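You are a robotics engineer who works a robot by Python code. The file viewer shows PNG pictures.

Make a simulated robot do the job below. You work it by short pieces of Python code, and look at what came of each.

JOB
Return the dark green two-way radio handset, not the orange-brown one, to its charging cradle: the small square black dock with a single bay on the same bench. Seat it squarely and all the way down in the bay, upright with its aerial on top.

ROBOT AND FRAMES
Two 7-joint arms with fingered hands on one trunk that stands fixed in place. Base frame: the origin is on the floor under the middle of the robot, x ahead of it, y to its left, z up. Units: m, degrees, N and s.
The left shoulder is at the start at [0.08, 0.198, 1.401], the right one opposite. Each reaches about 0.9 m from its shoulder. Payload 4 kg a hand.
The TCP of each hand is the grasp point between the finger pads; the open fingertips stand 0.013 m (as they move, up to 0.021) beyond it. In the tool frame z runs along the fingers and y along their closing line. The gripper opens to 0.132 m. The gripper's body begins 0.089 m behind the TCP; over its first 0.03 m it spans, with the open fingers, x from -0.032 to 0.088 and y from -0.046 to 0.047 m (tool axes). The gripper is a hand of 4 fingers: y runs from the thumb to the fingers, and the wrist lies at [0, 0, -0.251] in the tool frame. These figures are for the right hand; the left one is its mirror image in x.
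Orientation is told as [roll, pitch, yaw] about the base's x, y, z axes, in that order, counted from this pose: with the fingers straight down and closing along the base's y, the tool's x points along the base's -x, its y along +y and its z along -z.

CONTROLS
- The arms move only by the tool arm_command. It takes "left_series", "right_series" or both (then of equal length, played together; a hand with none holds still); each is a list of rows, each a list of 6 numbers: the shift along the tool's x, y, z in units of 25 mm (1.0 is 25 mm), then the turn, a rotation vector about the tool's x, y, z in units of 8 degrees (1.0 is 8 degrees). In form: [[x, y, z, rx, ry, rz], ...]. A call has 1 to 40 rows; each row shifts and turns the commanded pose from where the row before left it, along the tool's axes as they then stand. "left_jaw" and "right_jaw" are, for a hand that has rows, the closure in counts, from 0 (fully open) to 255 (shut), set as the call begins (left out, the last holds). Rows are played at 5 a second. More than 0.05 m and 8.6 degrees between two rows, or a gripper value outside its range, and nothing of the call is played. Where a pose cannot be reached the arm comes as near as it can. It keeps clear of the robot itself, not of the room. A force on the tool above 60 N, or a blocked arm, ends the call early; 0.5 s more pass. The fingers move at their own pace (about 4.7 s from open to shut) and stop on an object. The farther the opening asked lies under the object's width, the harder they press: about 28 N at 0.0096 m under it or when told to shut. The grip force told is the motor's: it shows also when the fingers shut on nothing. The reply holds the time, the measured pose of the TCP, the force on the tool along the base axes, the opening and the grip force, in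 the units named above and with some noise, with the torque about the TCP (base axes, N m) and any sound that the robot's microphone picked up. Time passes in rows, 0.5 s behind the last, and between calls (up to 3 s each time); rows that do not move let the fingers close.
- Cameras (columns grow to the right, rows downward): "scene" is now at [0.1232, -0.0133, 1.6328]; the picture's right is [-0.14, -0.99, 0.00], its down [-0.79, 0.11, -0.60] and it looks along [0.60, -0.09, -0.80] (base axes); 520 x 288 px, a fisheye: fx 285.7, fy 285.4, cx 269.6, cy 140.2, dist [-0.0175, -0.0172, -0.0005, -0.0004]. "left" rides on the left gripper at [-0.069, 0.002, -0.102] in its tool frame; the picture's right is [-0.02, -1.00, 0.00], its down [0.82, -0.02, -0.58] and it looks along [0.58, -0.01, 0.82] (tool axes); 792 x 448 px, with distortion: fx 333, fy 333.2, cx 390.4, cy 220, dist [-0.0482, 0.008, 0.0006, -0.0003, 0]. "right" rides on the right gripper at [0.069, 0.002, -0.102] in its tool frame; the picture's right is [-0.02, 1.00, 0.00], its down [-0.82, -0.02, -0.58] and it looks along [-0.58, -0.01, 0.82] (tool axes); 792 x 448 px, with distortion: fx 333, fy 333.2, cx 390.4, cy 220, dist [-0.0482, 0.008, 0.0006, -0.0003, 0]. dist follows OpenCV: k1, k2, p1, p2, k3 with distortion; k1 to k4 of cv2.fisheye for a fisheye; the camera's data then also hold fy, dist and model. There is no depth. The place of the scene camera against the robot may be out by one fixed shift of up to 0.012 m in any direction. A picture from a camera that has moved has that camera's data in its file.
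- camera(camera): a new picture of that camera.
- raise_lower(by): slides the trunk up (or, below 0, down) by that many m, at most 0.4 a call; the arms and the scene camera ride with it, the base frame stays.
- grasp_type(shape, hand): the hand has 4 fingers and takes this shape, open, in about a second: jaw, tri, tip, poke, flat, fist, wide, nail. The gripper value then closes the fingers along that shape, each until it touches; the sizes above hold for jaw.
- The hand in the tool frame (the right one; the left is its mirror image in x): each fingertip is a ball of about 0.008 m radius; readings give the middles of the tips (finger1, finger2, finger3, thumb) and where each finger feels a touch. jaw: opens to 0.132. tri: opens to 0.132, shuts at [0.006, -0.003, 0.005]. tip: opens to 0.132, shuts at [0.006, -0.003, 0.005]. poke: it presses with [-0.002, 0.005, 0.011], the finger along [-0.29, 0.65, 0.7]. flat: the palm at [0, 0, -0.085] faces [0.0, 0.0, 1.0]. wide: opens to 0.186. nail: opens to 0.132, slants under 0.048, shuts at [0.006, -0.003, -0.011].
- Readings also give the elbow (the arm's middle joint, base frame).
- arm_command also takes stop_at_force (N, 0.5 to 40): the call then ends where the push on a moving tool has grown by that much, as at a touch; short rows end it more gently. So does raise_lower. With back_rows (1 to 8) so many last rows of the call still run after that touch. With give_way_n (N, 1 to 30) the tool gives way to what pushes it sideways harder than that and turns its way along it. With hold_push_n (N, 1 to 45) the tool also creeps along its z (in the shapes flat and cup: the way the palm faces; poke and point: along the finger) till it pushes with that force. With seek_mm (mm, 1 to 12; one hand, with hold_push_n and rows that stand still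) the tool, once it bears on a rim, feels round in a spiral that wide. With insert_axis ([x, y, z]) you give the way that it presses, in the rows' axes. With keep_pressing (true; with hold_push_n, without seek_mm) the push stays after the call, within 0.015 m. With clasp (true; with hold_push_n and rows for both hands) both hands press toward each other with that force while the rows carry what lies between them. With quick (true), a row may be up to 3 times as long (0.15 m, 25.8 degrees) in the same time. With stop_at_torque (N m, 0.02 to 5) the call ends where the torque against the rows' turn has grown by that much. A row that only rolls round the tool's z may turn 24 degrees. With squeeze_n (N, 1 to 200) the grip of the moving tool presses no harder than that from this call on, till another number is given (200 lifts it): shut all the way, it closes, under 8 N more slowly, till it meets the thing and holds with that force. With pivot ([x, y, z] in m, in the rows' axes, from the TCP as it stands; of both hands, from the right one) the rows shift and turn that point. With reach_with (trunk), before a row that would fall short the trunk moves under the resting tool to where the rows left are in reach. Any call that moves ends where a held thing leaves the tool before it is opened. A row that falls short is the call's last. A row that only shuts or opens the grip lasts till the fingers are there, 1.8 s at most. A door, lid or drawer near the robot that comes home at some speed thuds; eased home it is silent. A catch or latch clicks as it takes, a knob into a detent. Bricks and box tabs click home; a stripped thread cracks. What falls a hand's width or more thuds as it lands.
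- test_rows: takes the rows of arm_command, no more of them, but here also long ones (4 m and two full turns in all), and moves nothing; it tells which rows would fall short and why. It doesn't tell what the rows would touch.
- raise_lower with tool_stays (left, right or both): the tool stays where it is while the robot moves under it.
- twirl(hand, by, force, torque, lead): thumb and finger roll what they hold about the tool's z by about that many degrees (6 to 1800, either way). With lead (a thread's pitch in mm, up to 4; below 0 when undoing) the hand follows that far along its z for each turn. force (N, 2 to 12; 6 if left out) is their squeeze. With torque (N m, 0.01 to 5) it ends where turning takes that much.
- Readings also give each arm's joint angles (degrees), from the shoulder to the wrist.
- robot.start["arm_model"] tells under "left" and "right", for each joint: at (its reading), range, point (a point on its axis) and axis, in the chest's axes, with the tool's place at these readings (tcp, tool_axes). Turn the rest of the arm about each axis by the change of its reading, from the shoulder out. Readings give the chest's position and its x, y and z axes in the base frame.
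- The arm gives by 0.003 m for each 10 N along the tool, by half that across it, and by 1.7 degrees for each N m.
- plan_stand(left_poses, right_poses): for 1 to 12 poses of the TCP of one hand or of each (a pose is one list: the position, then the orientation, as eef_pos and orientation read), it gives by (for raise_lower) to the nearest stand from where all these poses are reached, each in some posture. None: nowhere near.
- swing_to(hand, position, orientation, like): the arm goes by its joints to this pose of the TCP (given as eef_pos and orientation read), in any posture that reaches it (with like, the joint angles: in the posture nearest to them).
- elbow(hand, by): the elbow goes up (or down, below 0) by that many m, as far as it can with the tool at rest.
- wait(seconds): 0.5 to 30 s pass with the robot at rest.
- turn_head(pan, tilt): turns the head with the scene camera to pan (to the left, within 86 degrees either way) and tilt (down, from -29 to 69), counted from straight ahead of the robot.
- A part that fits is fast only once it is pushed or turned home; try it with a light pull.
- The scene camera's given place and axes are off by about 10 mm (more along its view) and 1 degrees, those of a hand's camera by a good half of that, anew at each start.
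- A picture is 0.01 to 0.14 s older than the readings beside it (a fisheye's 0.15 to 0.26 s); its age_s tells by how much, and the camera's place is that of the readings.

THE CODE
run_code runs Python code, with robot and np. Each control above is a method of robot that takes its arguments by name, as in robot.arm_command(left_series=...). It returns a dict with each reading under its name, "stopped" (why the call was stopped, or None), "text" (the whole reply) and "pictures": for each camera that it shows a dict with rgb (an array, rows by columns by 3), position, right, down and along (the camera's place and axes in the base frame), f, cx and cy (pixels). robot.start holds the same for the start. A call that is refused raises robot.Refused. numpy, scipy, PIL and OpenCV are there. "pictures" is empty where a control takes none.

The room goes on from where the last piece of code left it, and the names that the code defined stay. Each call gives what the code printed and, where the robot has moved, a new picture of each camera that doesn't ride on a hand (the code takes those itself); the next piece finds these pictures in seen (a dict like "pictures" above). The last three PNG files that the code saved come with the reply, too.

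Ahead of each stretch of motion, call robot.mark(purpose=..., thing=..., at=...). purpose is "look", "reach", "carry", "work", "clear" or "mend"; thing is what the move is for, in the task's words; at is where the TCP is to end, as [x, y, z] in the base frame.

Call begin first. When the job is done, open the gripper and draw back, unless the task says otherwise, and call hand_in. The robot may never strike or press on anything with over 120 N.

Request:
begin()

```text
The code runs in /workdir/runs/start0.
clock: 0.0
left_eef_pos: [0.6205, 0.1313, 1.1034]
left_orientation: [0.0, 0.1, 0.0]
left_wrist_force: [-0.5, 0.0, -0.4]
left_torque: [0.02, 0.01, 0.01]
left_gripper_width: 0.1318
left_gripper_force: 0.1
left_shape: jaw
left_fingertips: [[-0.0177, 0.0741, 0.0048], [0.0176, 0.0745, 0.0053], [0.0183, -0.0742, 0.0048], [-0.0186, -0.0734, 0.0049]]
left_joint angles: [-7.0, 27.7, 54.5, 31.5, 118.0, 150.3, -145.1]
left_elbow: [0.3265, 0.167, 1.2662]
right_eef_pos: [0.3285, -0.208, 1.058]
right_orientation: [0.0, -0.1, -0.1]
right_wrist_force: [0.3, -0.2, 0.9]
right_torque: [0.01, 0.0, 0.01]
right_gripper_width: 0.1319
right_gripper_force: 0.1
right_shape: jaw
right_fingertips: [[0.0177, 0.0744, 0.0051], [-0.0177, 0.0743, 0.0047], [-0.0181, -0.074, 0.0051], [0.0184, -0.0738, 0.0053]]
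right_joint angles: [2.2, -64.4, 93.0, 89.5, 105.8, 163.9, 13.7]
right_elbow: [0.0394, -0.1949, 1.1984]
trunk travel left (down, up): [-0.811, 0.029]
chest position: [0.0029, -0.0003, 1.4008]
chest axes: [[1.0, -0.0004, -0.002], [0.0004, 1.0, 0.0002], [0.002, -0.0002, 1.0]]
head pan, tilt: [-8.1, 52.7]
at 0 s; pictures: scene
```

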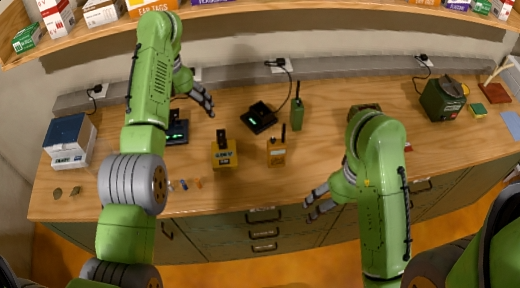

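```python
from PIL import Image
import cv2, json
print(robot.start.keys())
print(robot.start['text'])
print(json.dumps(robot.start['arm_model'],default=str))
def save(p,name,scale=1,crop=None):
    im=Image.fromarray(p['rgb'])
    if crop: im=im.crop(crop)
    im=im.resize((int(im.width*scale),int(im.height*scale)),Image.LANCZOS)
    im.save(name)
S0=robot.camera(camera='scene')['pictures']['scene']
print({k:v for k,v in S0.items() if k!='rgb'})
save(S0,'s0.png',3)
L0=robot.camera(camera='left')['pictures']['left']
R0=robot.camera(camera='right')['pictures']['right']
print({k:v for k,v in L0.items() if k!='rgb'})
print({k:v for k,v in R0.items() if k!='rgb'})
save(L0,'l0.png',1.6);save(R0,'r0.png',1.6)
```

```text
dict_keys(['stopped', 'text', 'clock', 'left_eef_pos', 'left_orientation', 'left_wrist_force', 'left_torque', 'left_gripper_width', 'left_gripper_force', 'left_shape', 'left_fingertips', 'left_joint angles', 'left_elbow', 'right_eef_pos', 'right_orientation', 'right_wrist_force', 'right_torque', 'right_gripper_width', 'right_gripper_force', 'right_shape', 'right_fingertips', 'right_joint angles', 'right_elbow', 'trunk travel left (down, up)', 'chest position', 'chest axes', 'head pan, tilt', 'pictures', 'arm_model'])
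clock: 0.0
left_eef_pos: [0.6205, 0.1313, 1.1034]
left_orientation: [0.0, 0.1, 0.0]
left_wrist_force: [-0.5, 0.0, -0.4]
left_torque: [0.02, 0.01, 0.01]
left_gripper_width: 0.1318
left_gripper_force: 0.1
left_shape: jaw
left_fingertips: [[-0.0177, 0.0741, 0.0048], [0.0176, 0.0745, 0.0053], [0.0183, -0.0742, 0.0048], [-0.0186, -0.0734, 0.0049]]
left_joint angles: [-7.0, 27.7, 54.5, 31.5, 118.0, 150.3, -145.1]
left_elbow: [0.3265, 0.167, 1.2662]
right_eef_pos: [0.3285, -0.208, 1.058]
right_orientation: [0.0, -0.1, -0.1]
right_wrist_force: [0.3, -0.2, 0.9]
right_torque: [0.01, 0.0, 0.01]
right_gripper_width: 0.1319
right_gripper_force: 0.1
right_shape: jaw
right_fingertips: [[0.0177, 0.0744, 0.0051], [-0.0177, 0.0743, 0.0047], [-0.0181, -0.074, 0.0051], [0.0184, -0.0738, 0.0053]]
right_joint angles: [2.2, -64.4, 93.0, 89.5, 105.8, 163.9, 13.7]
right_elbow: [0.0394, -0.1949, 1.1984]
trunk travel left (down, up): [-0.811, 0.029]
chest position: [0.0029, -0.0003, 1.4008]
chest axes: [[1.0, -0.0004, -0.002], [0.0004, 1.0, 0.0002], [0.002, -0.0002, 1.0]]
head pan, tilt: [-8.1, 52.7]
{"left": {"at": [-6.96, 27.72, 54.48, 31.5, 117.96, 150.27, -145.1], "range": [[-107.0, 107.0], [-66.0, 124.0], [-26.0, 95.0], [2.0, 147.0], [-164.0, 164.0], [-164.0, 164.0], [-172.0, 172.0]], "point": [[0.077, 0.1979, 0.1003], [0.0772, 0.1978, 0.0002], [0.1551, 0.1883, -0.1483], [0.325, 0.1676, -0.135], [0.4282, 0.155, -0.1285], [0.6166, 0.132, -0.0447], [0.6168, 0.132, -0.1147]], "axis": [[-0.002, 0.0002, 1.0], [-0.1211, -0.9926, 0.0], [-0.1211, -0.9926, 0.0], [-0.1211, -0.9926, 0.0], [-0.9081, 0.1108, -0.4038], [-0.7116, 0.4958, 0.4977], [-0.0031, 0.0005, 1.0]], "slides": [false, false, false, false, false, false, false], "tcp": [0.6173, 0.1319, -0.2961], "tool_axes": [[-1.0, 0.0002, -0.0031], [0.0002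, 1.0, -0.0005], [0.0031, -0.0005, -1.0]]}, "right": {"at": [2.18, -64.39, 93.02, 89.49, 105.84, 163.86, 13.69], "range": [[-107.0, 107.0], [-66.0, 124.0], [-26.0, 95.0], [2.0, 147.0], [-164.0, 164.0], [-164.0, 164.0], [-172.0, 172.0]], "point": [[0.077, -0.1972, 0.1004], [0.0772, -0.1972, 0.0003], [-0.074, -0.1915, -0.0726], [0.0383, -0.1958, -0.2025], [0.1413, -0.1997, -0.188], [0.324, -0.2066, -0.0899], [0.3242, -0.2066, -0.1599]], "axis": [[0.002, -0.0002, -1.0], [-0.038, -0.9993, 0.0001], [-0.038, -0.9993, 0.0001], [-0.038, -0.9993, 0.0001], [0.8804, -0.0334, 0.4731], [0.8431, 0.2045, -0.4973], [0.0034, 0.0, -1.0]], "slides": [false, false, false, false, false, false, false], "tcp": [0.3248, -0.2066, -0.3412], "tool_axes": [[-1.0, 0.0005, -0.0034], [0.0005, 1.0, 0.0], [0.0034, 0.0, -1.0]]}}
{'position': array([ 0.1232, -0.0133,  1.6328]), 'right': array([-1.417e-01, -9.899e-01,  1.000e-04]), 'down': array([-0.7884,  0.1128, -0.6048]), 'along': array([ 0.5986, -0.0857, -0.7964]), 'f': 285.7, 'cx': 269.6, 'cy': 140.2, 'fy': 285.4, 'dist': array([-0.0175, -0.0172, -0.0005, -0.0004]), 'model': 'fisheye', 'age_s': 0.203}
{'position': array([0.6909, 0.1324, 1.2038]), 'right': array([ 2.430e-02, -9.997e-01,  4.000e-04]), 'down': array([-0.8159, -0.0197,  0.5777]), 'along': array([-0.5776, -0.0144, -0.8162]), 'f': 333.0, 'cx': 390.4, 'cy': 220.0, 'fy': 333.2, 'dist': array([-0.0482,  0.008 ,  0.0006, -0.0003,  0.    ]), 'model': 'radial', 'age_s': 0.042}
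{'position': array([ 0.2615, -0.2057,  1.1606]), 'right': array([0.0261, 0.9997, 0.0025]), 'down': array([ 0.8155, -0.0228,  0.5783]), 'along': array([ 0.5782, -0.0131, -0.8158]), 'f': 333.0, 'cx': 390.4, 'cy': 220.0, 'fy': 333.2, 'dist': array([-0.0482,  0.008 ,  0.0006, -0.0003,  0.    ]), 'model': 'radial', 'age_s': 0.032}
at 0 s; pictures: s0.png, l0.png, r0.png
```

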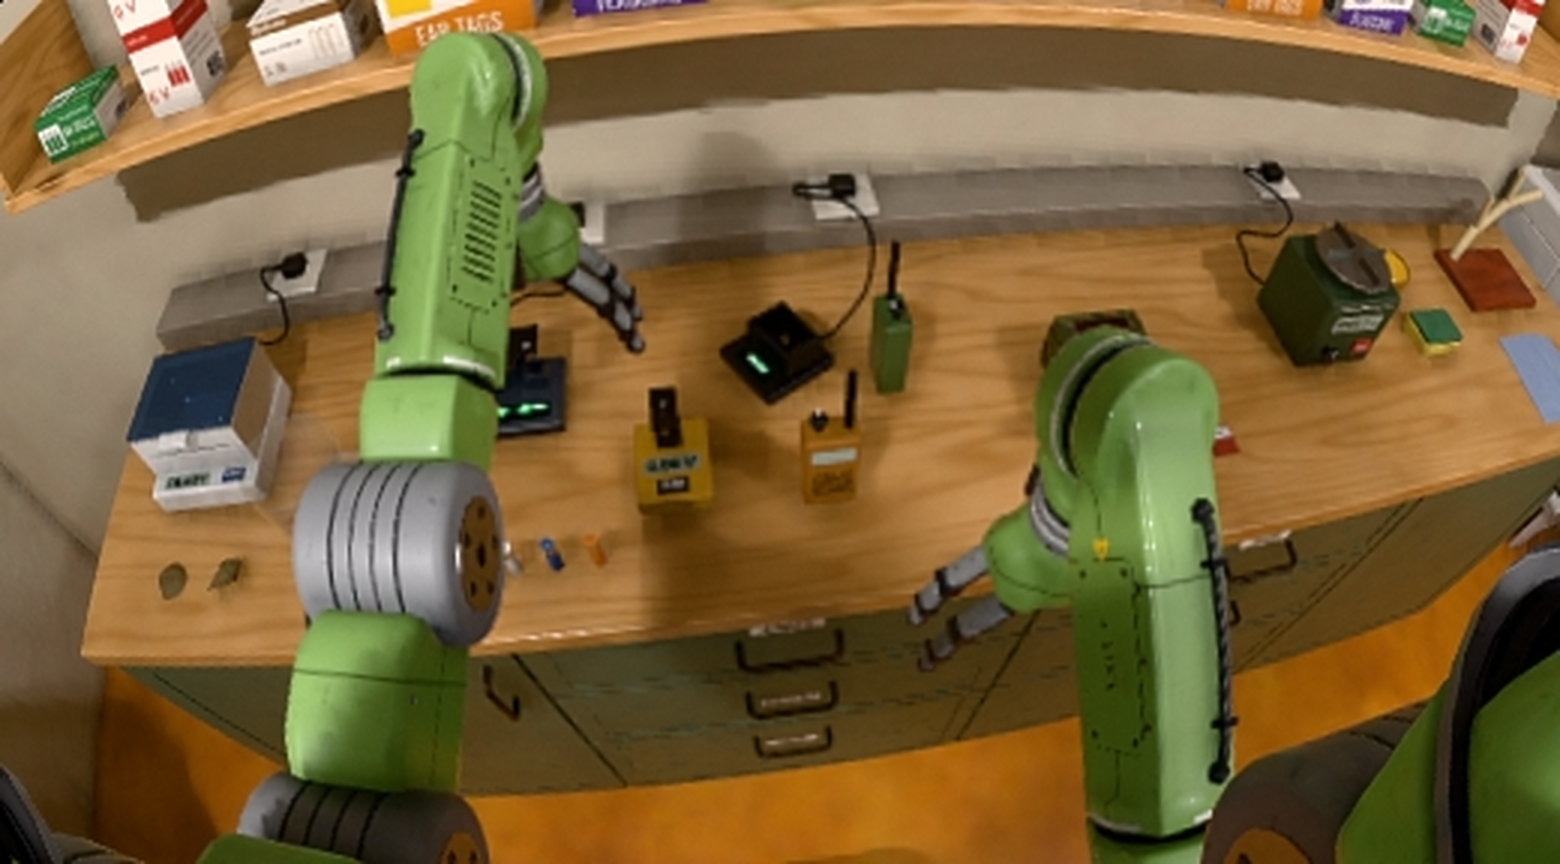

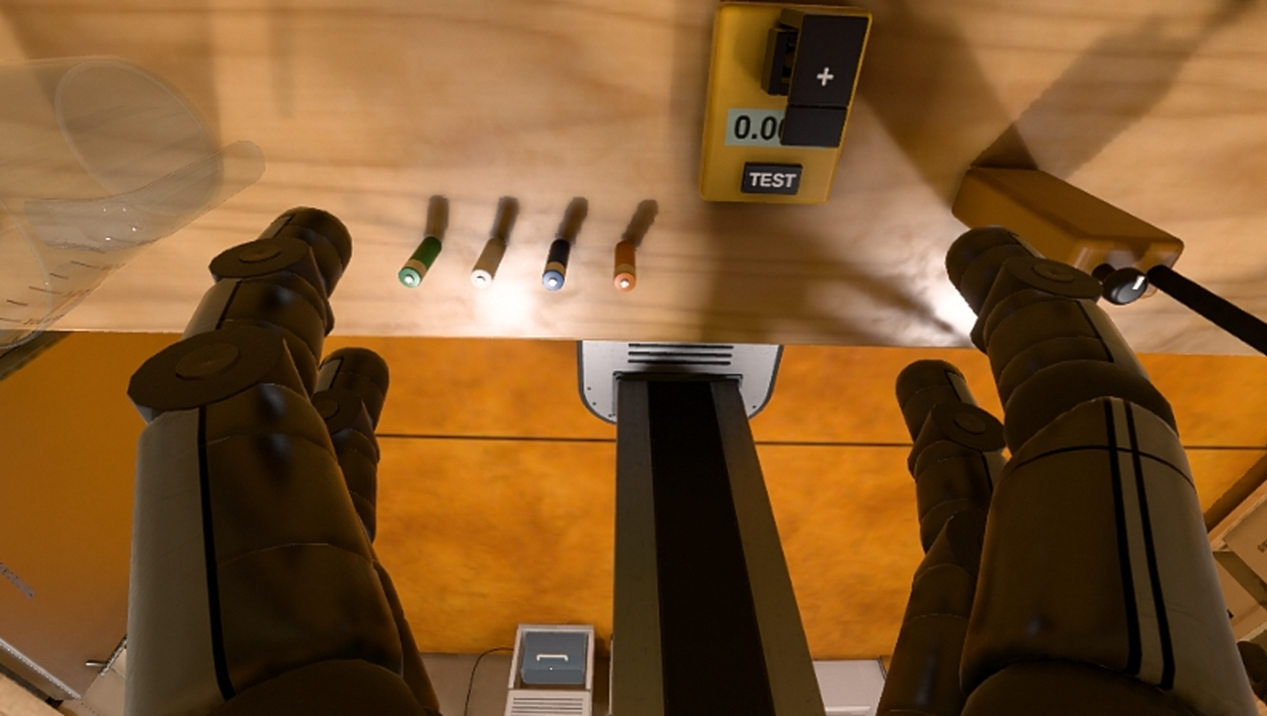

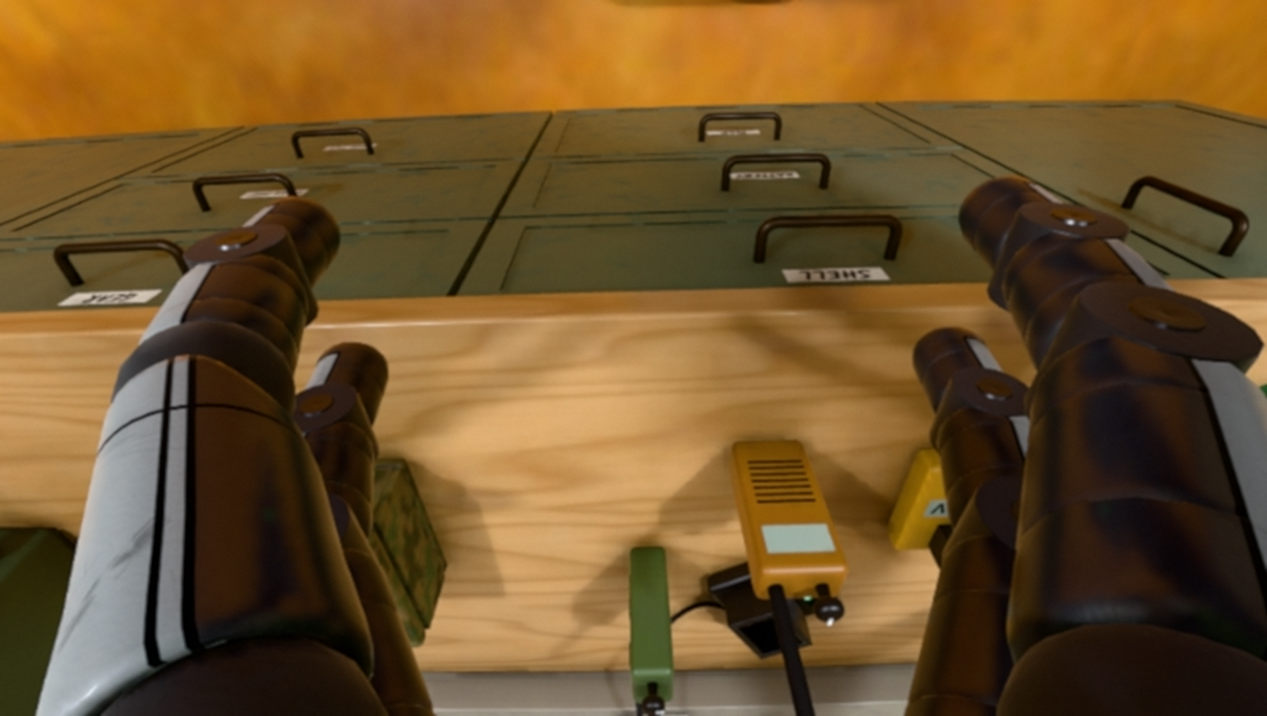

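```python
from scipy.spatial.transform import Rotation as Rot
def Kof(p): return np.array([[p['f'],0,p['cx']],[0,p.get('fy',p['f']),p['cy']],[0,0,1.]])
def Rof(p):
    R=np.stack([p['right'],p['down'],p['along']],1)
    u,s,vt=np.linalg.svd(R); return u@vt
def ray(p,u,v):
    pt=np.array([[[u,v]]],float)
    if p.get('model')=='fisheye':
        n=cv2.fisheye.undistortPoints(pt,Kof(p),np.array(p['dist'],float))[0,0]
    else:
        n=cv2.undistortPointsIter(pt,Kof(p),np.array(p['dist'],float),None,None,(3,100,1e-9))[0,0]
    d=Rof(p)@np.array([n[0],n[1],1.]); return np.array(p['position'],float),d/np.linalg.norm(d)
def proj(p,P):
    P=np.atleast_2d(np.array(P,float)); Q=(P-p['position'])@Rof(p)
    if p.get('model')=='fisheye':
        return cv2.fisheye.projectPoints(Q.reshape(-1,1,3),np.zeros(3),np.zeros(3),Kof(p),np.array(p['dist'],float))[0].reshape(-1,2)
    return cv2.projectPoints(Q,np.zeros(3),np.zeros(3),Kof(p),np.array(p['dist'],float))[0].reshape(-1,2)
def onz(p,u,v,z):
    o,d=ray(p,u,v); return o+d*(z-o[2])/d[2]
def tri(*obs):
    A=np.zeros((3,3));b=np.zeros(3);rs=[]
    for p,u,v in obs:
        o,d=ray(p,u,v);M=np.eye(3)-np.outer(d,d);A+=M;b+=M@o;rs.append((o,M))
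    X=np.linalg.solve(A,b); return X,[float(np.linalg.norm(M@(X-o))) for o,M in rs]
def avg(cam,n=8):
    ps=[robot.camera(camera=cam)['pictures'][cam] for i in range(n)]
    p=dict(ps[-1]);p['rgb']=np.mean([q['rgb'].astype(float) for q in ps],0).round().astype(np.uint8)
    for k in ['position','right','down','along']: p[k]=np.mean([q[k] for q in ps],0)
    return p
from PIL import ImageDraw
def zoom(p,name,box,scale,gamma=1.0,pts=None,lines=None,grid=10):
    a=(255*(p['rgb']/255.)**gamma).astype(np.uint8)
    im=Image.fromarray(a).crop(box); im=im.resize((im.width*scale,im.height*scale),Image.BICUBIC)
    d=ImageDraw.Draw(im)
    f=lambda u,v:((u-box[0]+.5)*scale,(v-box[1]+.5)*scale)
    if grid:
        for u in range(-(-box[0]//grid)*grid,box[2],grid):
            x=f(u,0)[0]; d.line([x,0,x,8],fill=(0,255,255)); d.text((x+2,8),str(u),fill=(0,255,255))
        for v in range(-(-box[1]//grid)*grid,box[3],grid):
            y=f(0,v)[1]; d.line([0,y,8,y],fill=(0,255,255)); d.text((10,y-5),str(v),fill=(0,255,255))
    if pts is not None:
        for u,v in pts:
            x,y=f(u,v); d.ellipse([x-2,y-2,x+2,y+2],outline=(255,0,255))
    if lines is not None:
        for (a,b) in lines:
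            d.line([*f(*a),*f(*b)],fill=(255,0,255))
    im.save(name)
S0=avg('scene');R0=avg('right');L0=avg('left')
zoom(S0,'s0.png',(205,70,325,180),9,0.6)
zoom(R0,'r0.png',(370,260,600,448),5,0.6)
print(robot.camera(camera='scene')['text'])
```

```text
taken
at 0 s; pictures: s0.png, r0.png
```

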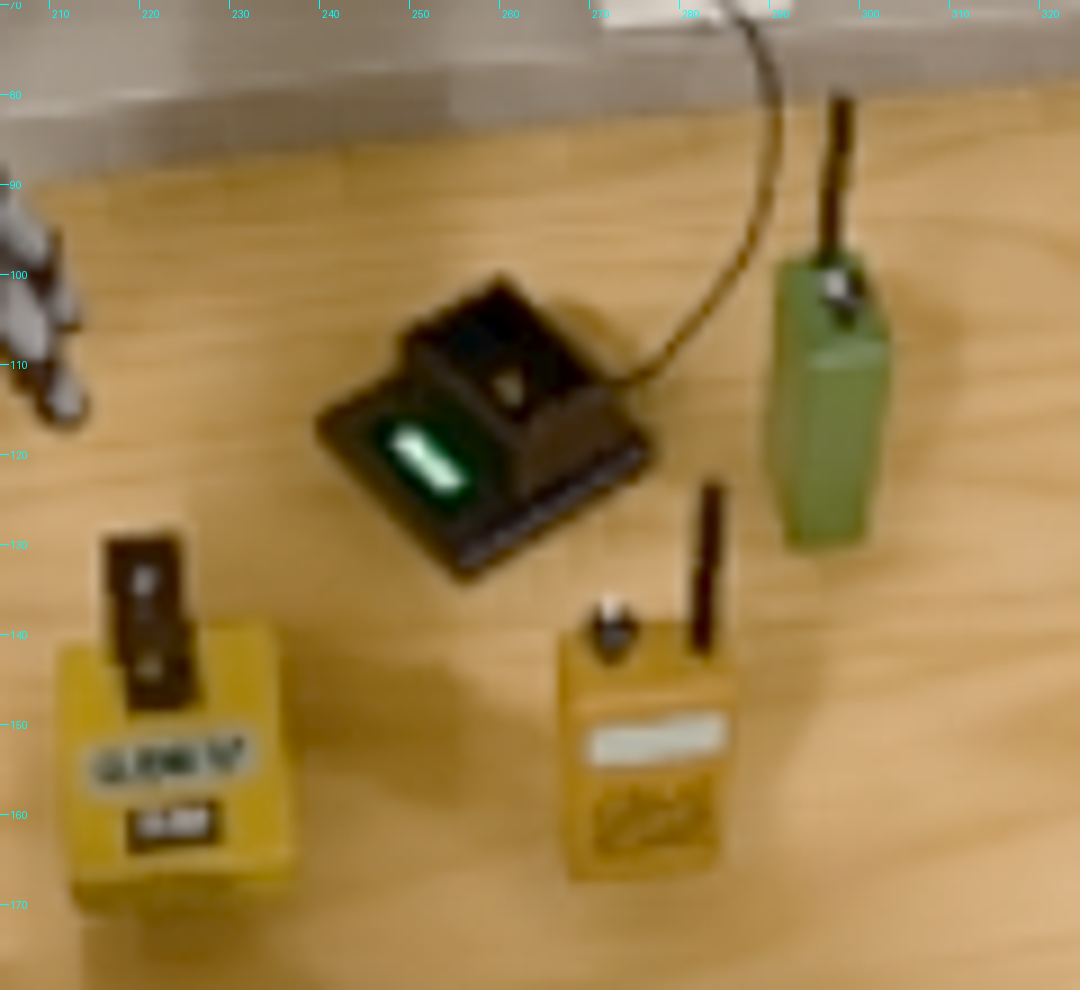

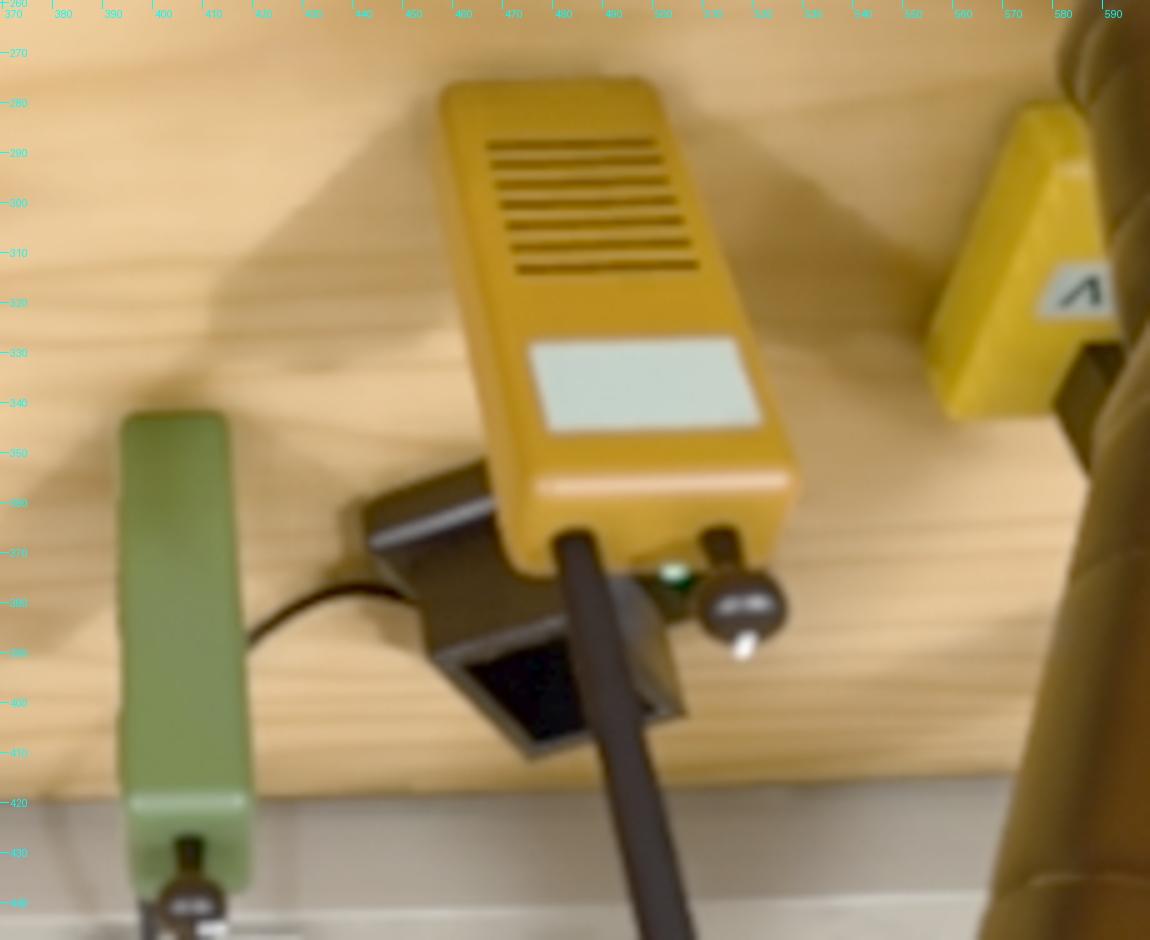

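```python
np.set_printoptions(precision=4,suppress=True)
T=lambda n,*o:print(n,*[np.round(x,4) for x in tri(*o)])
T('oknob',(S0,272.5,137.3),(R0,518.5,388.5),(L0,711.5,176.5))
T('oknob RL',(R0,518.5,388.5),(L0,711.5,176.5))
T('o bot R',(S0,284.3,166.5),(R0,458,276.5))
T('o bot L',(S0,267.7,167.5),(R0,500,275))
T('o disp',(S0,285,148.7),(R0,479,346))
T('o disp',(S0,269.7,150.7),(R0,522,344.5))
T('g bot R',(S0,300.5,130),(R0,394,342))
T('g bot L',(S0,292,130.7),(R0,415,341.5))
T('g top',(S0,298.5,109),(R0,407,420))
T('g knob',(S0,298,101.5),(R0,408,440))
T('dock base corner top',(S0,277,119),(R0,443.5,368.5))
T('bay far',(S0,260,100),(R0,475.5,411.5))
T('bay left',(S0,248.7,107),(R0,507,402.5))
T('bay right',(S0,272.5,112),(R0,456,391))
zoom(L0,'l0.png',(420,0,792,240),4,0.6,grid=20)
```

```text
oknob [ 0.5946 -0.0897  1.0022] [0.0091 0.0116 0.005 ]
oknob RL [ 0.5879 -0.0927  0.9985] [0.0067 0.0067]
o bot R [ 0.6002 -0.1254  0.8346] [0.0093 0.0093]
o bot L [ 0.5969 -0.0698  0.8408] [0.012 0.012]
o disp [ 0.5942 -0.1211  0.9468] [0.0083 0.0083]
o disp [ 0.5895 -0.0753  0.9506] [0.009 0.009]
g bot R [ 0.7609 -0.2156  0.8211] [0.0047 0.0047]
g bot L [ 0.7569 -0.1814  0.8254] [0.0066 0.0066]
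g top [ 0.7473 -0.1968  0.9528] [0.002 0.002]
g knob [ 0.7625 -0.1965  0.9725] [0.0024 0.0024]
dock base corner top [ 0.799  -0.1328  0.8505] [0.006 0.006]
bay far [ 0.8604 -0.0791  0.8955] [0.0059 0.0059]
bay left [ 0.8243 -0.0337  0.9002] [0.0076 0.0076]
bay right [ 0.8015 -0.1167  0.8884] [0.0054 0.0054]
at 0 s; pictures: l0.png
```

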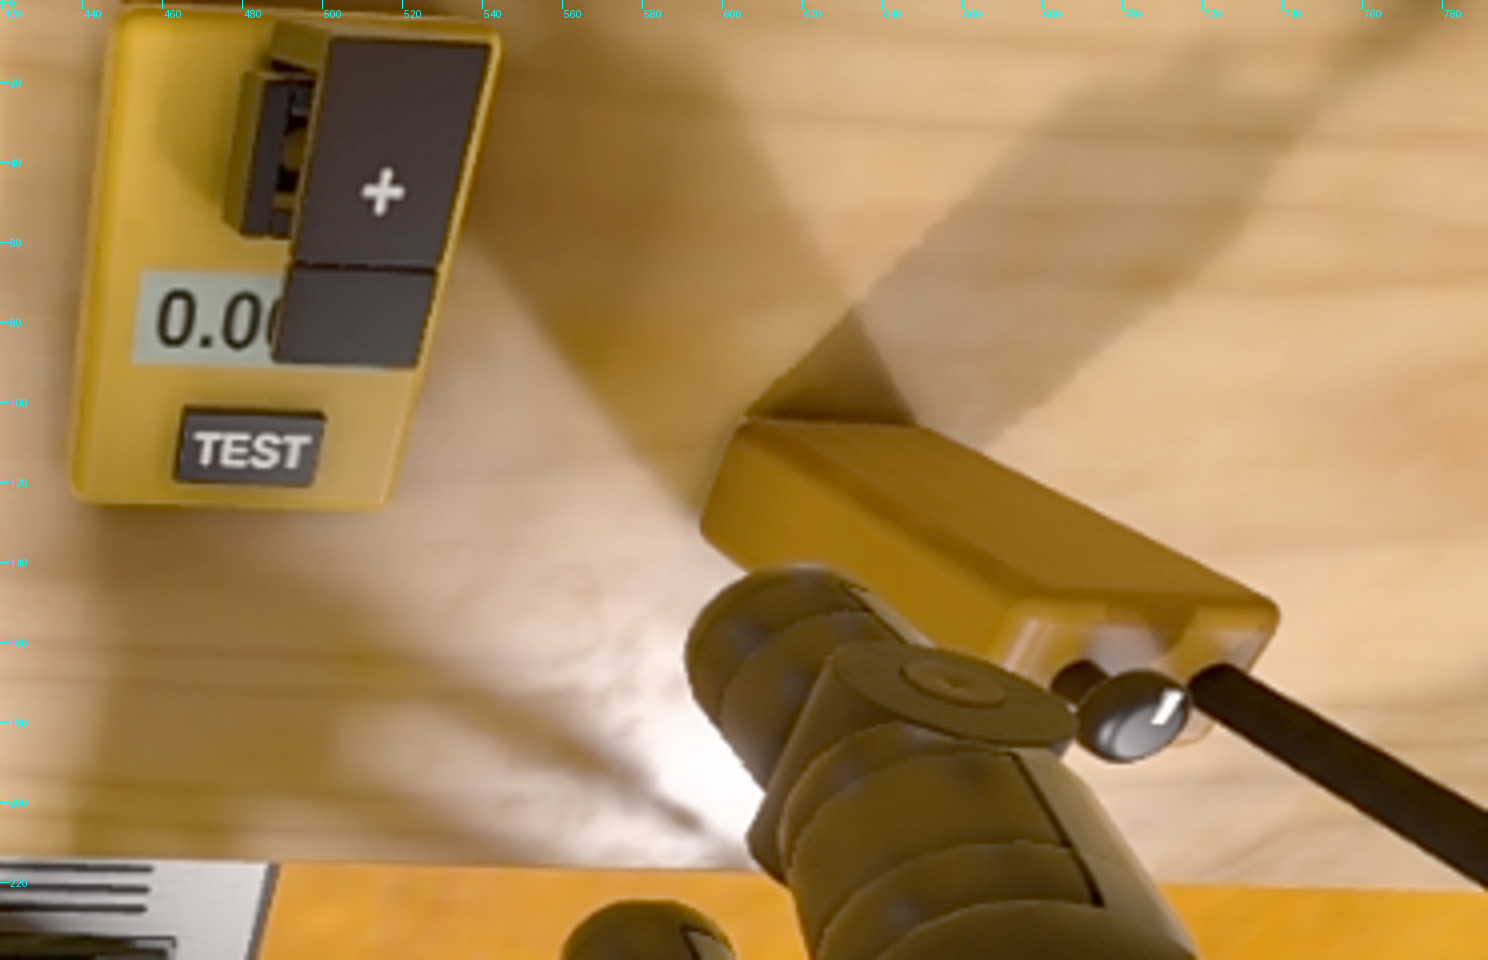

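```python
from scipy.optimize import least_squares
AM=robot.start['arm_model']['right']
chest=np.array(robot.start['chest position']);CA=np.array(robot.start['chest axes']).T
def fk(q,dz=0,allp=False):
    R=np.eye(3);t=np.zeros(3);pts=[]
    for i in range(7):
        a=np.array(AM['axis'][i]);a/=np.linalg.norm(a);p=np.array(AM['point'][i])
        pts.append(R@p+t)
        Ri=Rot.from_rotvec(a*np.radians(q[i]-AM['at'][i])).as_matrix()
        t=R@(p-Ri@p)+t;R=R@Ri
    P=CA@(R@np.array(AM['tcp'])+t)+chest+[0,0,dz];RR=CA@R@np.array(AM['tool_axes']).T
    if allp: return [CA@p+chest+[0,0,dz] for p in pts]
    return P,RR
RB=np.diag([-1.,1,-1])
def o2R(o): return Rot.from_euler('xyz',o,degrees=True).as_matrix()@RB
def R2o(R): return Rot.from_matrix(R@RB.T).as_euler('xyz',degrees=True)
def Rg(az,t,up):
    R=Rot.from_euler('z',az,degrees=True).as_matrix()@Rot.from_euler('y',-t,degrees=True).as_matrix()@RB
    return R@np.diag([-1.,-1,1]) if up else R
lo,hi=np.array(AM['range']).T
def ik(P,R,q0,dz=0):
    def f(q):
        p,r=fk(q,dz);return np.r_[(p-P)*1000,Rot.from_matrix(r@R.T).as_rotvec()*300,(q-q0)*0.005]
    s=least_squares(f,np.clip(q0,lo+.01,hi-.01),bounds=(lo,hi));return s.x,np.linalg.norm(s.fun[:6])
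q0=np.array(robot.start['right_joint angles'])
rng=np.random.default_rng(0)
for up in (0,1):
  for t in (50,60,70):
    for nm,P,az in (('grasp',[0.77,-0.197,0.94],0),('dock',[0.81,-0.075,0.96],32)):
        sols=[]
        for k in range(8):
            q,e=ik(np.array(P),Rg(az,t,up),q0 if k==0 else np.r_[q0[:4],rng.uniform(lo,hi)[4:]])
            if e<1 and not any(np.abs(q-s)[4:].max()<25 for s in sols): sols.append(q)
        print(up,t,nm,[np.round(s).tolist() for s in sols])
    print(robot.plan_stand(right_poses=[[0.77,-0.197,0.94,*R2o(Rg(0,t,up))],[0.81,-0.075,0.96,*R2o(Rg(32,t,up))]])['text'])
```

```text
0 50 grasp [[-0.0, 13.0, 44.0, 25.0, 10.0, -38.0, -80.0]]
0 50 dock [[-2.0, 43.0, 11.0, 25.0, 49.0, -46.0, -128.0], [-2.0, 43.0, 11.0, 25.0, -156.0, 46.0, 28.0]]
by: -0.2
0 60 grasp [[-0.0, 8.0, 45.0, 25.0, 5.0, -21.0, -84.0]]
0 60 dock [[-1.0, 41.0, 3.0, 36.0, 62.0, -40.0, -143.0], [-1.0, 38.0, 16.0, 21.0, -133.0, 38.0, 11.0]]
by: -0.3
0 70 grasp [[-0.0, 8.0, 46.0, 17.0, 164.0, 0.0, 106.0], [-0.0, 10.0, 28.0, 39.0, 2.0, -9.0, -87.0], [-0.0, 8.0, 46.0, 16.0, -157.0, -0.0, 67.0], [-0.0, 8.0, 46.0, 16.0, -53.0, -0.0, -37.0], [-0.0, 8.0, 46.0, 16.0, 131.0, 0.0, 139.0]]
0 70 dock [[0.0, 43.0, 15.0, 5.0, 106.0, -35.0, 169.0], [0.0, 42.0, -1.0, 32.0, 89.0, -35.0, -172.0], [0.0, 40.0, 10.0, 19.0, -102.0, 35.0, -17.0]]
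by: -0.3
1 50 grasp [[-0.0, 14.0, 41.0, 29.0, 10.0, -39.0, 100.0]]
1 50 dock [[-2.0, 44.0, 9.0, 27.0, 48.0, -47.0, 53.0]]
by: -0.2
1 60 grasp [[-0.0, 11.0, 31.0, 40.0, 7.0, -27.0, 97.0]]
1 60 dock [[-1.0, 38.0, 21.0, 14.0, 70.0, -36.0, 26.0], [-1.0, 38.0, 13.0, 25.0, -135.0, 39.0, -167.0]]
by: -0.3
1 70 grasp [[-0.0, 8.0, 46.0, 16.0, 52.0, 0.0, 38.0], [-0.0, 8.0, 46.0, 17.0, 148.0, 0.0, -58.0], [-0.0, 10.0, 31.0, 36.0, 1.0, -8.0, 93.0], [-0.0, 8.0, 46.0, 16.0, -164.0, -0.0, -106.0], [-0.0, 8.0, 46.0, 16.0, -98.0, -0.0, -172.0]]
1 70 dock [[0.0, 40.0, 12.0, 15.0, 98.0, -35.0, -2.0]]
by: -0.3
at 0 s; pictures: scene
```

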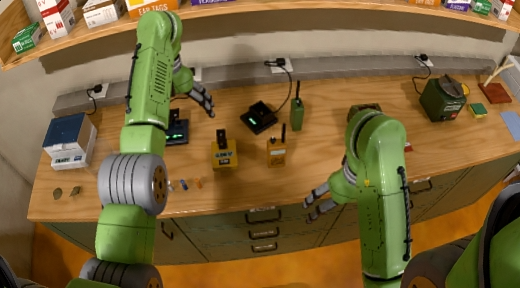

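```python
def rows_from(poses,P0,R0_):
    rows=[];P,R=np.array(P0),R0_
    for Pn,Rn in poses:
        rows.append([*(R.T@(Pn-P)/0.025),*(np.degrees(Rot.from_matrix(R.T@Rn).as_rotvec())/8)]);P,R=np.array(Pn),Rn
    return [[float(x) for x in r] for r in rows]
def Rfull(az,t,roll): return Rg(az,t,0)@Rot.from_euler('z',roll,degrees=True).as_matrix()
Pc=np.array(robot.start['right_eef_pos']);Rc=o2R(robot.start['right_orientation'])
TT=55
W1=np.array([0.53,-0.21,1.10])
for sg in (1,-1):
    N=24
    ps=[(Pc+(W1-Pc)*s,Rfull(0,TT*s,sg*180*s)) for s in np.arange(1,N+1)/N]
    ps+=[(np.array(p),Rg(a,TT,1)) for p,a in (([0.70,-0.197,0.99],0),([0.77,-0.197,0.94],0),([0.77,-0.197,1.03],0),([0.81,-0.075,1.03],32),([0.81,-0.075,0.99],32),([0.81,-0.075,0.96],32),([0.82,-0.07,0.945],35))]
    rw=rows_from(ps,Pc,Rc)
    print(sg,np.linalg.norm(np.array(rw)[:N,3:],axis=1).max()*8, robot.test_rows(right_series=rw)['text'])
    q=q0.copy()
    for i,(P,R) in enumerate(ps):
        q,e=ik(P,R,q)
        if i%4==3 or i>=N: print(i,np.round(q),round(e,1))
T('tester top',(S0,220.5,134),(L0,515,47))
T('o aerial top',(S0,283.5,123.5),(R0,504,447))
```

```text
1 7.841825989246308 right hand would fall short: row 18, 19, 20, 21, 22, 23, 24, 25, 26, 27, 28, 29, 30, 31 (row 18: joint 4, 7 at its end (1 is at the shoulder); short by 0.005 m and 4.0 degrees; the last pose is in reach with the trunk moved by -0.15 m; with reach_with the robot looks for a place from which the rows are in reach)
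right fingertips at the last pose, as now bent (base frame): [[0.873, -0.121, 0.957], [0.856, -0.133, 0.927], [0.771, -0.011, 0.927], [0.788, 0.0, 0.957]]
3 [  3. -50.  76. 101. 106. 164.  43.] 0.0
7 [  3. -33.  53. 116. 107. 164.  74.] 0.0
11 [  3. -15.  25. 133. 115. 155. 112.] 0.0
15 [  3.  -7.   9. 141. 132. 134. 158.] 0.0
19 [  5.  10.  -5. 147. 121. 152. 172.] 55.5
23 [ 14.  18.  -8. 147. 117. 164. 172.] 146.9
24 [  8.  36. -12. 119. 113. 164. 172.] 253.4
25 [  7.  41. -12. 110. 113. 164. 172.] 312.2
26 [  6.  45. -12. 112. 111. 164. 172.] 265.1
27 [  5.  52. -12.  79. 164. 120. 172.] 224.7
28 [  4.  50. -12.  78. 164. 117. 172.] 236.9
29 [  4.  48. -12.  77. 164. 115. 172.] 246.8
30 [  3.  49. -12.  75. 164. 113. 172.] 249.5
-1 7.9092544094306705 right hand would fall short: row 26, 28, 29, 30, 31 (row 26: joint 5 at its end (1 is at the shoulder); short by 0.06 m and 0.0 degrees; the last pose is in reach with the trunk moved by -0.15 m; with reach_with the robot looks for a place from which the rows are in reach)
right fingertips at the last pose, as now bent (base frame): [[0.873, -0.12, 0.957], [0.856, -0.132, 0.927], [0.771, -0.011, 0.927], [0.788, 0.001, 0.957]]
3 [  3. -58.  86.  95. 119. 149.  -4.] 0.0
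7 [  3. -56.  80.  99. 131. 134. -22.] 0.0
11 [  3. -54.  76. 102. 141. 119. -43.] 0.0
15 [  3. -53.  72. 103. 149. 104. -65.] 0.0
19 [  3. -51.  68. 103. 156.  89. -89.] 0.0
23 [   3.  -48.   64.  101.  162.   73. -113.] 0.0
24 [  -0.    9.    9.   88.  164.   59. -106.] 0.0
25 [ -1.  32. -12.  72. 164.  43. -97.] 9.9
26 [  -0.   29.   -6.   84.  163.   62. -107.] 0.0
27 [ -10.   44.  -12.   77.  164.   70. -125.] 87.5
28 [ -12.   42.  -12.   71.  164.   61. -119.] 95.3
29 [ -12.   42.  -12.   65.  164.   52. -114.] 100.2
30 [ -13.   45.  -12.   57.  164.   45. -112.] 114.0
tester top [0.6625 0.0555 0.9749] [0.0018 0.0018]
o aerial top [ 0.6131 -0.1155  1.0408] [0.0082 0.0082]
at 0 s; pictures: scene
```

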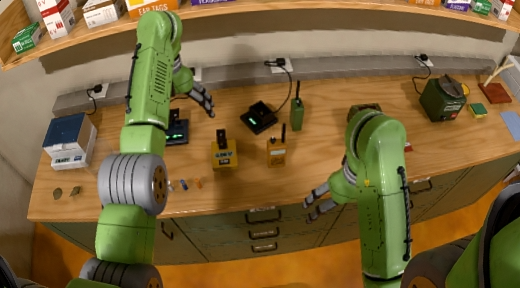

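```python
for W,dz in (([0.56,-0.21,1.22],0),([0.62,-0.21,1.20],0),([0.62,-0.21,1.12],0),([0.56,-0.21,1.10],-0.12),([0.62,-0.21,1.10],-0.12)):
  for seed in ([0,-35,60,85,20,-60,105],[0,-35,30,105,20,-60,105]):
    W=np.array(W)
    q1,e=ik(W,Rg(0,TT,1),np.array(seed,float),dz)
    print(W,dz,np.round(q1),round(e,1))
    A=fk(q0,dz)[0];d=(W-A)/np.linalg.norm(W-A)
    print('   ',[(np.round(P,2).tolist(),round(float(np.linalg.norm((P-A)-d*((P-A)@d))),2)) for P in [fk(q0+(q1-q0)*s,dz)[0] for s in np.linspace(0.15,0.9,6)]])
```

```text
[ 0.56 -0.21  1.22] 0 [  3. -42.  85.  90.  31. -94. 116.] 0.0
    [([0.38, -0.37, 1.13], 0.17), ([0.43, -0.44, 1.3], 0.27), ([0.48, -0.38, 1.46], 0.29), ([0.53, -0.25, 1.51], 0.25), ([0.58, -0.15, 1.43], 0.18), ([0.59, -0.15, 1.3], 0.08)]
[ 0.56 -0.21  1.22] 0 [   3.  -28.   68.  102.   35. -105.  121.] 0.0
    [([0.39, -0.38, 1.14], 0.17), ([0.44, -0.44, 1.31], 0.27), ([0.48, -0.37, 1.47], 0.29), ([0.53, -0.23, 1.51], 0.26), ([0.57, -0.13, 1.43], 0.19), ([0.58, -0.14, 1.29], 0.08)]
[ 0.62 -0.21  1.2 ] 0 [  2. -27.  79.  78.  28. -89. 115.] 0.0
    [([0.38, -0.37, 1.13], 0.17), ([0.44, -0.44, 1.29], 0.28), ([0.5, -0.38, 1.43], 0.32), ([0.57, -0.26, 1.48], 0.28), ([0.62, -0.15, 1.41], 0.2), ([0.64, -0.15, 1.28], 0.08)]
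[ 0.62 -0.21  1.2 ] 0 [  2. -14.  58.  93.  32. -99. 119.] 0.0
    [([0.39, -0.37, 1.13], 0.17), ([0.45, -0.44, 1.29], 0.28), ([0.5, -0.37, 1.44], 0.32), ([0.56, -0.24, 1.49], 0.29), ([0.61, -0.14, 1.41], 0.21), ([0.64, -0.14, 1.27], 0.09)]
[ 0.62 -0.21  1.12] 0 [  2. -29.  68.  81.  23. -76. 109.] 0.0
    [([0.37, -0.37, 1.11], 0.17), ([0.43, -0.44, 1.25], 0.29), ([0.49, -0.4, 1.38], 0.34), ([0.56, -0.28, 1.42], 0.32), ([0.63, -0.18, 1.35], 0.23), ([0.64, -0.16, 1.21], 0.09)]
[ 0.62 -0.21  1.12] 0 [  2. -16.  46.  97.  26. -85. 113.] 0.0
    [([0.38, -0.37, 1.11], 0.17), ([0.43, -0.44, 1.26], 0.29), ([0.49, -0.39, 1.39], 0.34), ([0.56, -0.26, 1.43], 0.32), ([0.62, -0.16, 1.35], 0.23), ([0.64, -0.16, 1.2], 0.09)]
[ 0.56 -0.21  1.1 ] -0.12 [  3. -42.  85.  90.  31. -94. 116.] 0.0
    [([0.38, -0.37, 1.01], 0.17), ([0.43, -0.44, 1.18], 0.27), ([0.48, -0.38, 1.34], 0.29), ([0.53, -0.25, 1.39], 0.25), ([0.58, -0.15, 1.31], 0.18), ([0.59, -0.15, 1.18], 0.08)]
[ 0.56 -0.21  1.1 ] -0.12 [   3.  -28.   68.  102.   35. -105.  121.] 0.0
    [([0.39, -0.38, 1.02], 0.17), ([0.44, -0.44, 1.19], 0.27), ([0.48, -0.37, 1.35], 0.29), ([0.53, -0.23, 1.39], 0.26), ([0.57, -0.13, 1.31], 0.19), ([0.58, -0.14, 1.17], 0.08)]
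[ 0.62 -0.21  1.1 ] -0.12 [  2. -26.  82.  77.  29. -92. 116.] 0.0
    [([0.39, -0.37, 1.01], 0.17), ([0.45, -0.44, 1.17], 0.28), ([0.5, -0.38, 1.33], 0.31), ([0.57, -0.25, 1.38], 0.27), ([0.62, -0.15, 1.31], 0.19), ([0.64, -0.15, 1.17], 0.08)]
[ 0.62 -0.21  1.1 ] -0.12 [   2.  -13.   62.   92.   34. -103.  121.] 0.0
    [([0.39, -0.37, 1.01], 0.17), ([0.45, -0.44, 1.18], 0.27), ([0.5, -0.37, 1.34], 0.31), ([0.56, -0.23, 1.38], 0.28), ([0.61, -0.13, 1.3], 0.2), ([0.64, -0.14, 1.17], 0.09)]
at 0 s; pictures: none, as the robot has not moved
```

```python
from scipy.spatial.transform import Slerp
def design(W,qend,N=34,q5mid=0):
    q=q0.copy();out=[];qs=[]
    for s in np.arange(1,N+1)/N:
        w=q0[4:]+(qend[4:]-q0[4:])*s; w=w+np.array([1,0,-1])*q5mid*np.sin(np.pi*s)
        P=Pc+(W-Pc)*s; ref=q0[:4]+(qend[:4]-q0[:4])*s
        a=least_squares(lambda a:np.r_[(fk(np.r_[a,w])[0]-P)*1000,(a-ref)*0.05],np.clip(q[:4],lo[:4]+.01,hi[:4]-.01),bounds=(lo[:4],hi[:4])).x
        q=np.r_[a,w];out.append((P,fk(q)[1]));qs.append(q)
    out[-1]=(W,Rg(0,TT,1))
    return out,qs
W1=np.array([0.60,-0.21,1.13])
qe,e=ik(W1,Rg(0,TT,1),np.array([0,-35,70,80,20,-60,105.]))
print(qe,e)
for mid in (0,15,30):
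    ps,qs=design(W1,qe,q5mid=mid)
    if mid==15:
      for (P,R),q in list(zip(ps,qs))[2::3]: print(np.round(P,3),np.round(R[:,2],2),np.round(q),np.round(fk(q,allp=True)[5],2))
    ext=[(np.array(p),Rg(a,TT,1)) for p,a in (([0.70,-0.197,1.09],0),([0.77,-0.197,1.04],0),([0.77,-0.197,1.13],0),([0.81,-0.075,1.13],32),([0.81,-0.075,1.09],32),([0.82,-0.07,1.045],35))]
    rw=rows_from(ps+ext,Pc,Rc)
    print(mid,np.linalg.norm(np.array(rw)[:len(ps),3:],axis=1).max()*8, robot.test_rows(right_series=rw)['text'])
```

```text
[  2.2416 -38.1199  76.6434  80.044   23.0497 -74.9703 108.7705] 0.00018537299844729977
0 10.890825689004304 right hand would fall short: row 26 (row 26: the arm would meet the robot's body; short by 0.006 m and 3.0 degrees; another posture of the arm reaches the last pose; with reach_with the robot looks for a place from which the rows are in reach)
right fingertips at the last pose, as now bent (base frame): [[0.874, -0.121, 1.057], [0.857, -0.132, 1.027], [0.772, -0.011, 1.028], [0.789, 0.001, 1.057]]
[ 0.352 -0.208  1.064] [ 0.17 -0.3  -0.94] [-16. -66.  91.  92. 103. 143.  18.] [ 0.31 -0.13  1.3 ]
[ 0.376 -0.208  1.071] [ 0.46 -0.46 -0.76] [-30. -66.  77. 102.  99. 122.  23.] [ 0.26 -0.09  1.26]
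[ 0.4   -0.209  1.077] [ 0.7  -0.48 -0.53] [-37. -66.  65. 107.  95. 101.  28.] [ 0.23 -0.09  1.21]
[ 0.424 -0.209  1.083] [ 0.85 -0.43 -0.31] [-37. -66.  57. 106.  90.  80.  34.] [ 0.21 -0.1   1.16]
[ 0.448 -0.209  1.09 ] [ 0.93 -0.35 -0.13] [-29. -66.  55. 101.  84.  59.  41.] [ 0.21 -0.12  1.12]
[ 0.472 -0.209  1.096] [ 0.97 -0.24 -0.03] [-18. -66.  57.  95.  77.  37.  49.] [ 0.23 -0.15  1.1 ]
[ 0.496 -0.209  1.102] [ 0.99 -0.12 -0.  ] [ -7. -66.  60.  91.  69.  16.  58.] [ 0.25 -0.18  1.1 ]
[ 0.52  -0.209  1.109] [ 1.   -0.   -0.06] [  3. -66.  67.  88.  59.  -5.  69.] [ 0.27 -0.21  1.12]
[ 0.544 -0.21   1.115] [ 0.98  0.1  -0.18] [  9. -62.  71.  87.  49. -26.  80.] [ 0.3  -0.23  1.16]
[ 0.568 -0.21   1.122] [ 0.93  0.13 -0.35] [ 10. -54.  74.  86.  38. -47.  92.] [ 0.33 -0.24  1.21]
[ 0.592 -0.21   1.128] [ 0.85  0.05 -0.52] [  5. -43.  77.  82.  27. -68. 105.] [ 0.38 -0.22  1.26]
15 10.641544898602 every row is in reach
right fingertips at the last pose, as now bent (base frame): [[0.873, -0.12, 1.057], [0.856, -0.132, 1.027], [0.771, -0.011, 1.027], [0.788, 0.001, 1.057]]
30 10.591228215228933 every row is in reach
right fingertips at the last pose, as now bent (base frame): [[0.874, -0.121, 1.057], [0.857, -0.132, 1.027], [0.772, -0.011, 1.027], [0.789, 0.001, 1.057]]
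at 0 s; pictures: scene
```

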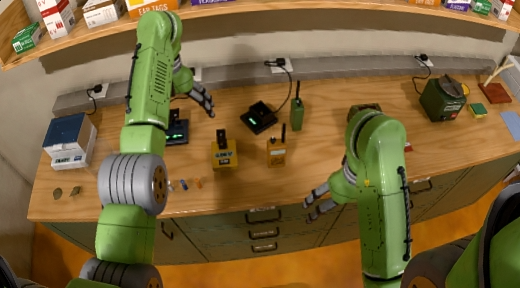

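```python
def resample(ps,P0,R0_,dmax=0.025,amax=8.0):
    Ps=np.array([P0]+[p for p,r in ps]);Rs=Rot.from_matrix([R0_]+[r for p,r in ps])
    c=np.r_[0,np.cumsum(np.maximum(np.maximum(np.linalg.norm(np.diff(Ps,axis=0),axis=1)/dmax,np.degrees((Rs[:-1].inv()*Rs[1:]).magnitude())/amax),1e-6))]
    n=int(np.ceil(c[-1]));u=np.linspace(0,c[-1],n+1)[1:];sl=Slerp(c,Rs)
    return [(np.array([np.interp(x,c,Ps[:,k]) for k in range(3)]),sl(min(x,c[-1])).as_matrix()) for x in u]
def design2(W,qend,N=60,q5mid=15,bul=0.1):
    q=q0.copy();out=[];qs=[]
    for s in np.arange(1,N+1)/N:
        w=q0[4:]+(qend[4:]-q0[4:])*s+np.array([1,0,-1])*q5mid*np.sin(np.pi*s)
        P=Pc+(W-Pc)*(1-(1-s)**2.3)+np.array([0,-bul,0])*s*(1-s)**3/0.1055; ref=q0[:4]+(qend[:4]-q0[:4])*s
        a=least_squares(lambda a:np.r_[(fk(np.r_[a,w])[0]-P)*1000,(a-ref)*0.05],np.clip(q[:4],lo[:4]+.01,hi[:4]-.01),bounds=(lo[:4],hi[:4])).x
        q=np.r_[a,w];out.append((P,fk(q)[1]));qs.append(q)
    out[-1]=(W,Rg(0,TT,1))
    return out,qs
W1=np.array([0.62,-0.21,1.14])
qe,e=ik(W1,Rg(0,TT,1),np.array([0,-38,85,65,20,-60,105.]))
print(qe,e)
cand={}
for mid in (10,20,30):
    ps,qs=design2(W1,qe,q5mid=mid)
    if mid==20:
      for (P,R),q in list(zip(ps,qs))[4::5]: print(np.round(P,3),np.round(R[:,2],2),np.round(q),np.round(fk(q,allp=True)[5],2))
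    ps=resample(ps,Pc,Rc,0.03,8.2);cand[mid]=ps
    rw=rows_from(ps+[ext[1],ext[3],ext[5]],Pc,Rc)
    print(mid,len(ps),np.linalg.norm(np.array(rw)[:len(ps),3:],axis=1).max()*8, robot.test_rows(right_series=rw)['text'])
```

```text
[  2.1061 -40.4635  89.6326  65.2834  21.2873 -69.907  107.0257] 0.0001116003562745998
10 26 8.132311798767418 right hand would fall short: row 21 (row 21: the arm would meet the robot's body; short by 0.004 m and 4.0 degrees; another posture of the arm reaches the last pose; with reach_with the robot looks for a place from which the rows are in reach)
right fingertips at the last pose, as now bent (base frame): [[0.874, -0.121, 1.057], [0.857, -0.133, 1.028], [0.772, -0.011, 1.028], [0.789, 0.0, 1.057]]
[ 0.381 -0.269  1.073] [ 0.13 -0.3  -0.95] [ -1. -56.  91.  85. 104. 144.  16.] [ 0.35 -0.19  1.31]
[ 0.428 -0.3    1.086] [ 0.26 -0.53 -0.81] [ -6. -53.  89.  80. 102. 125.  19.] [ 0.36 -0.17  1.29]
[ 0.47  -0.309  1.098] [ 0.42 -0.67 -0.61] [-11. -53.  87.  76.  99. 105.  23.] [ 0.36 -0.14  1.25]
[ 0.505 -0.303  1.108] [ 0.59 -0.7  -0.4 ] [-14. -54.  85.  72.  95.  86.  27.] [ 0.36 -0.13  1.21]
[ 0.536 -0.288  1.116] [ 0.75 -0.63 -0.2 ] [-14. -56.  83.  69.  90.  66.  33.] [ 0.35 -0.13  1.17]
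[ 0.561 -0.269  1.123] [ 0.87 -0.49 -0.06] [-11. -57.  81.  66.  84.  47.  40.] [ 0.34 -0.15  1.14]
[ 0.581 -0.25   1.129] [ 0.95 -0.31  0.02] [ -6. -57.  80.  65.  76.  28.  49.] [ 0.34 -0.17  1.12]
[ 0.597 -0.233  1.133] [ 0.99 -0.13  0.02] [  1. -56.  81.  64.  67.   8.  59.] [ 0.35 -0.2   1.13]
[ 0.608 -0.221  1.137] [ 1.    0.03 -0.05] [  6. -55.  82.  65.  57. -11.  70.] [ 0.36 -0.23  1.15]
[ 0.615 -0.214  1.139] [ 0.97  0.12 -0.2 ] [  9. -52.  85.  67.  45. -31.  81.] [ 0.37 -0.24  1.19]
[ 0.619 -0.21   1.14 ] [ 0.91  0.12 -0.4 ] [  8. -48.  88.  67.  34. -50.  94.] [ 0.39 -0.24  1.24]
[ 0.62 -0.21  1.14] [ 0.82  0.   -0.57] [  2. -40.  90.  65.  21. -70. 107.] [ 0.41 -0.21  1.28]
20 26 8.098095771081187 right hand would fall short: row 21 (row 21: the arm would meet the robot's body; short by 0.006 m and 5.0 degrees; another posture of the arm reaches the last pose; with reach_with the robot looks for a place from which the rows are in reach)
right fingertips at the last pose, as now bent (base frame): [[0.874, -0.121, 1.057], [0.857, -0.132, 1.027], [0.772, -0.011, 1.028], [0.789, 0.001, 1.057]]
30 26 8.10259225395293 right hand would fall short: row 21 (row 21: the arm would meet the robot's body; short by 0.007 m and 7.0 degrees; another posture of the arm reaches the last pose; with reach_with the robot looks for a place from which the rows are in reach)
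right fingertips at the last pose, as now bent (base frame): [[0.873, -0.121, 1.057], [0.856, -0.132, 1.027], [0.771, -0.011, 1.028], [0.788, 0.001, 1.057]]
at 0 s; pictures: scene
```

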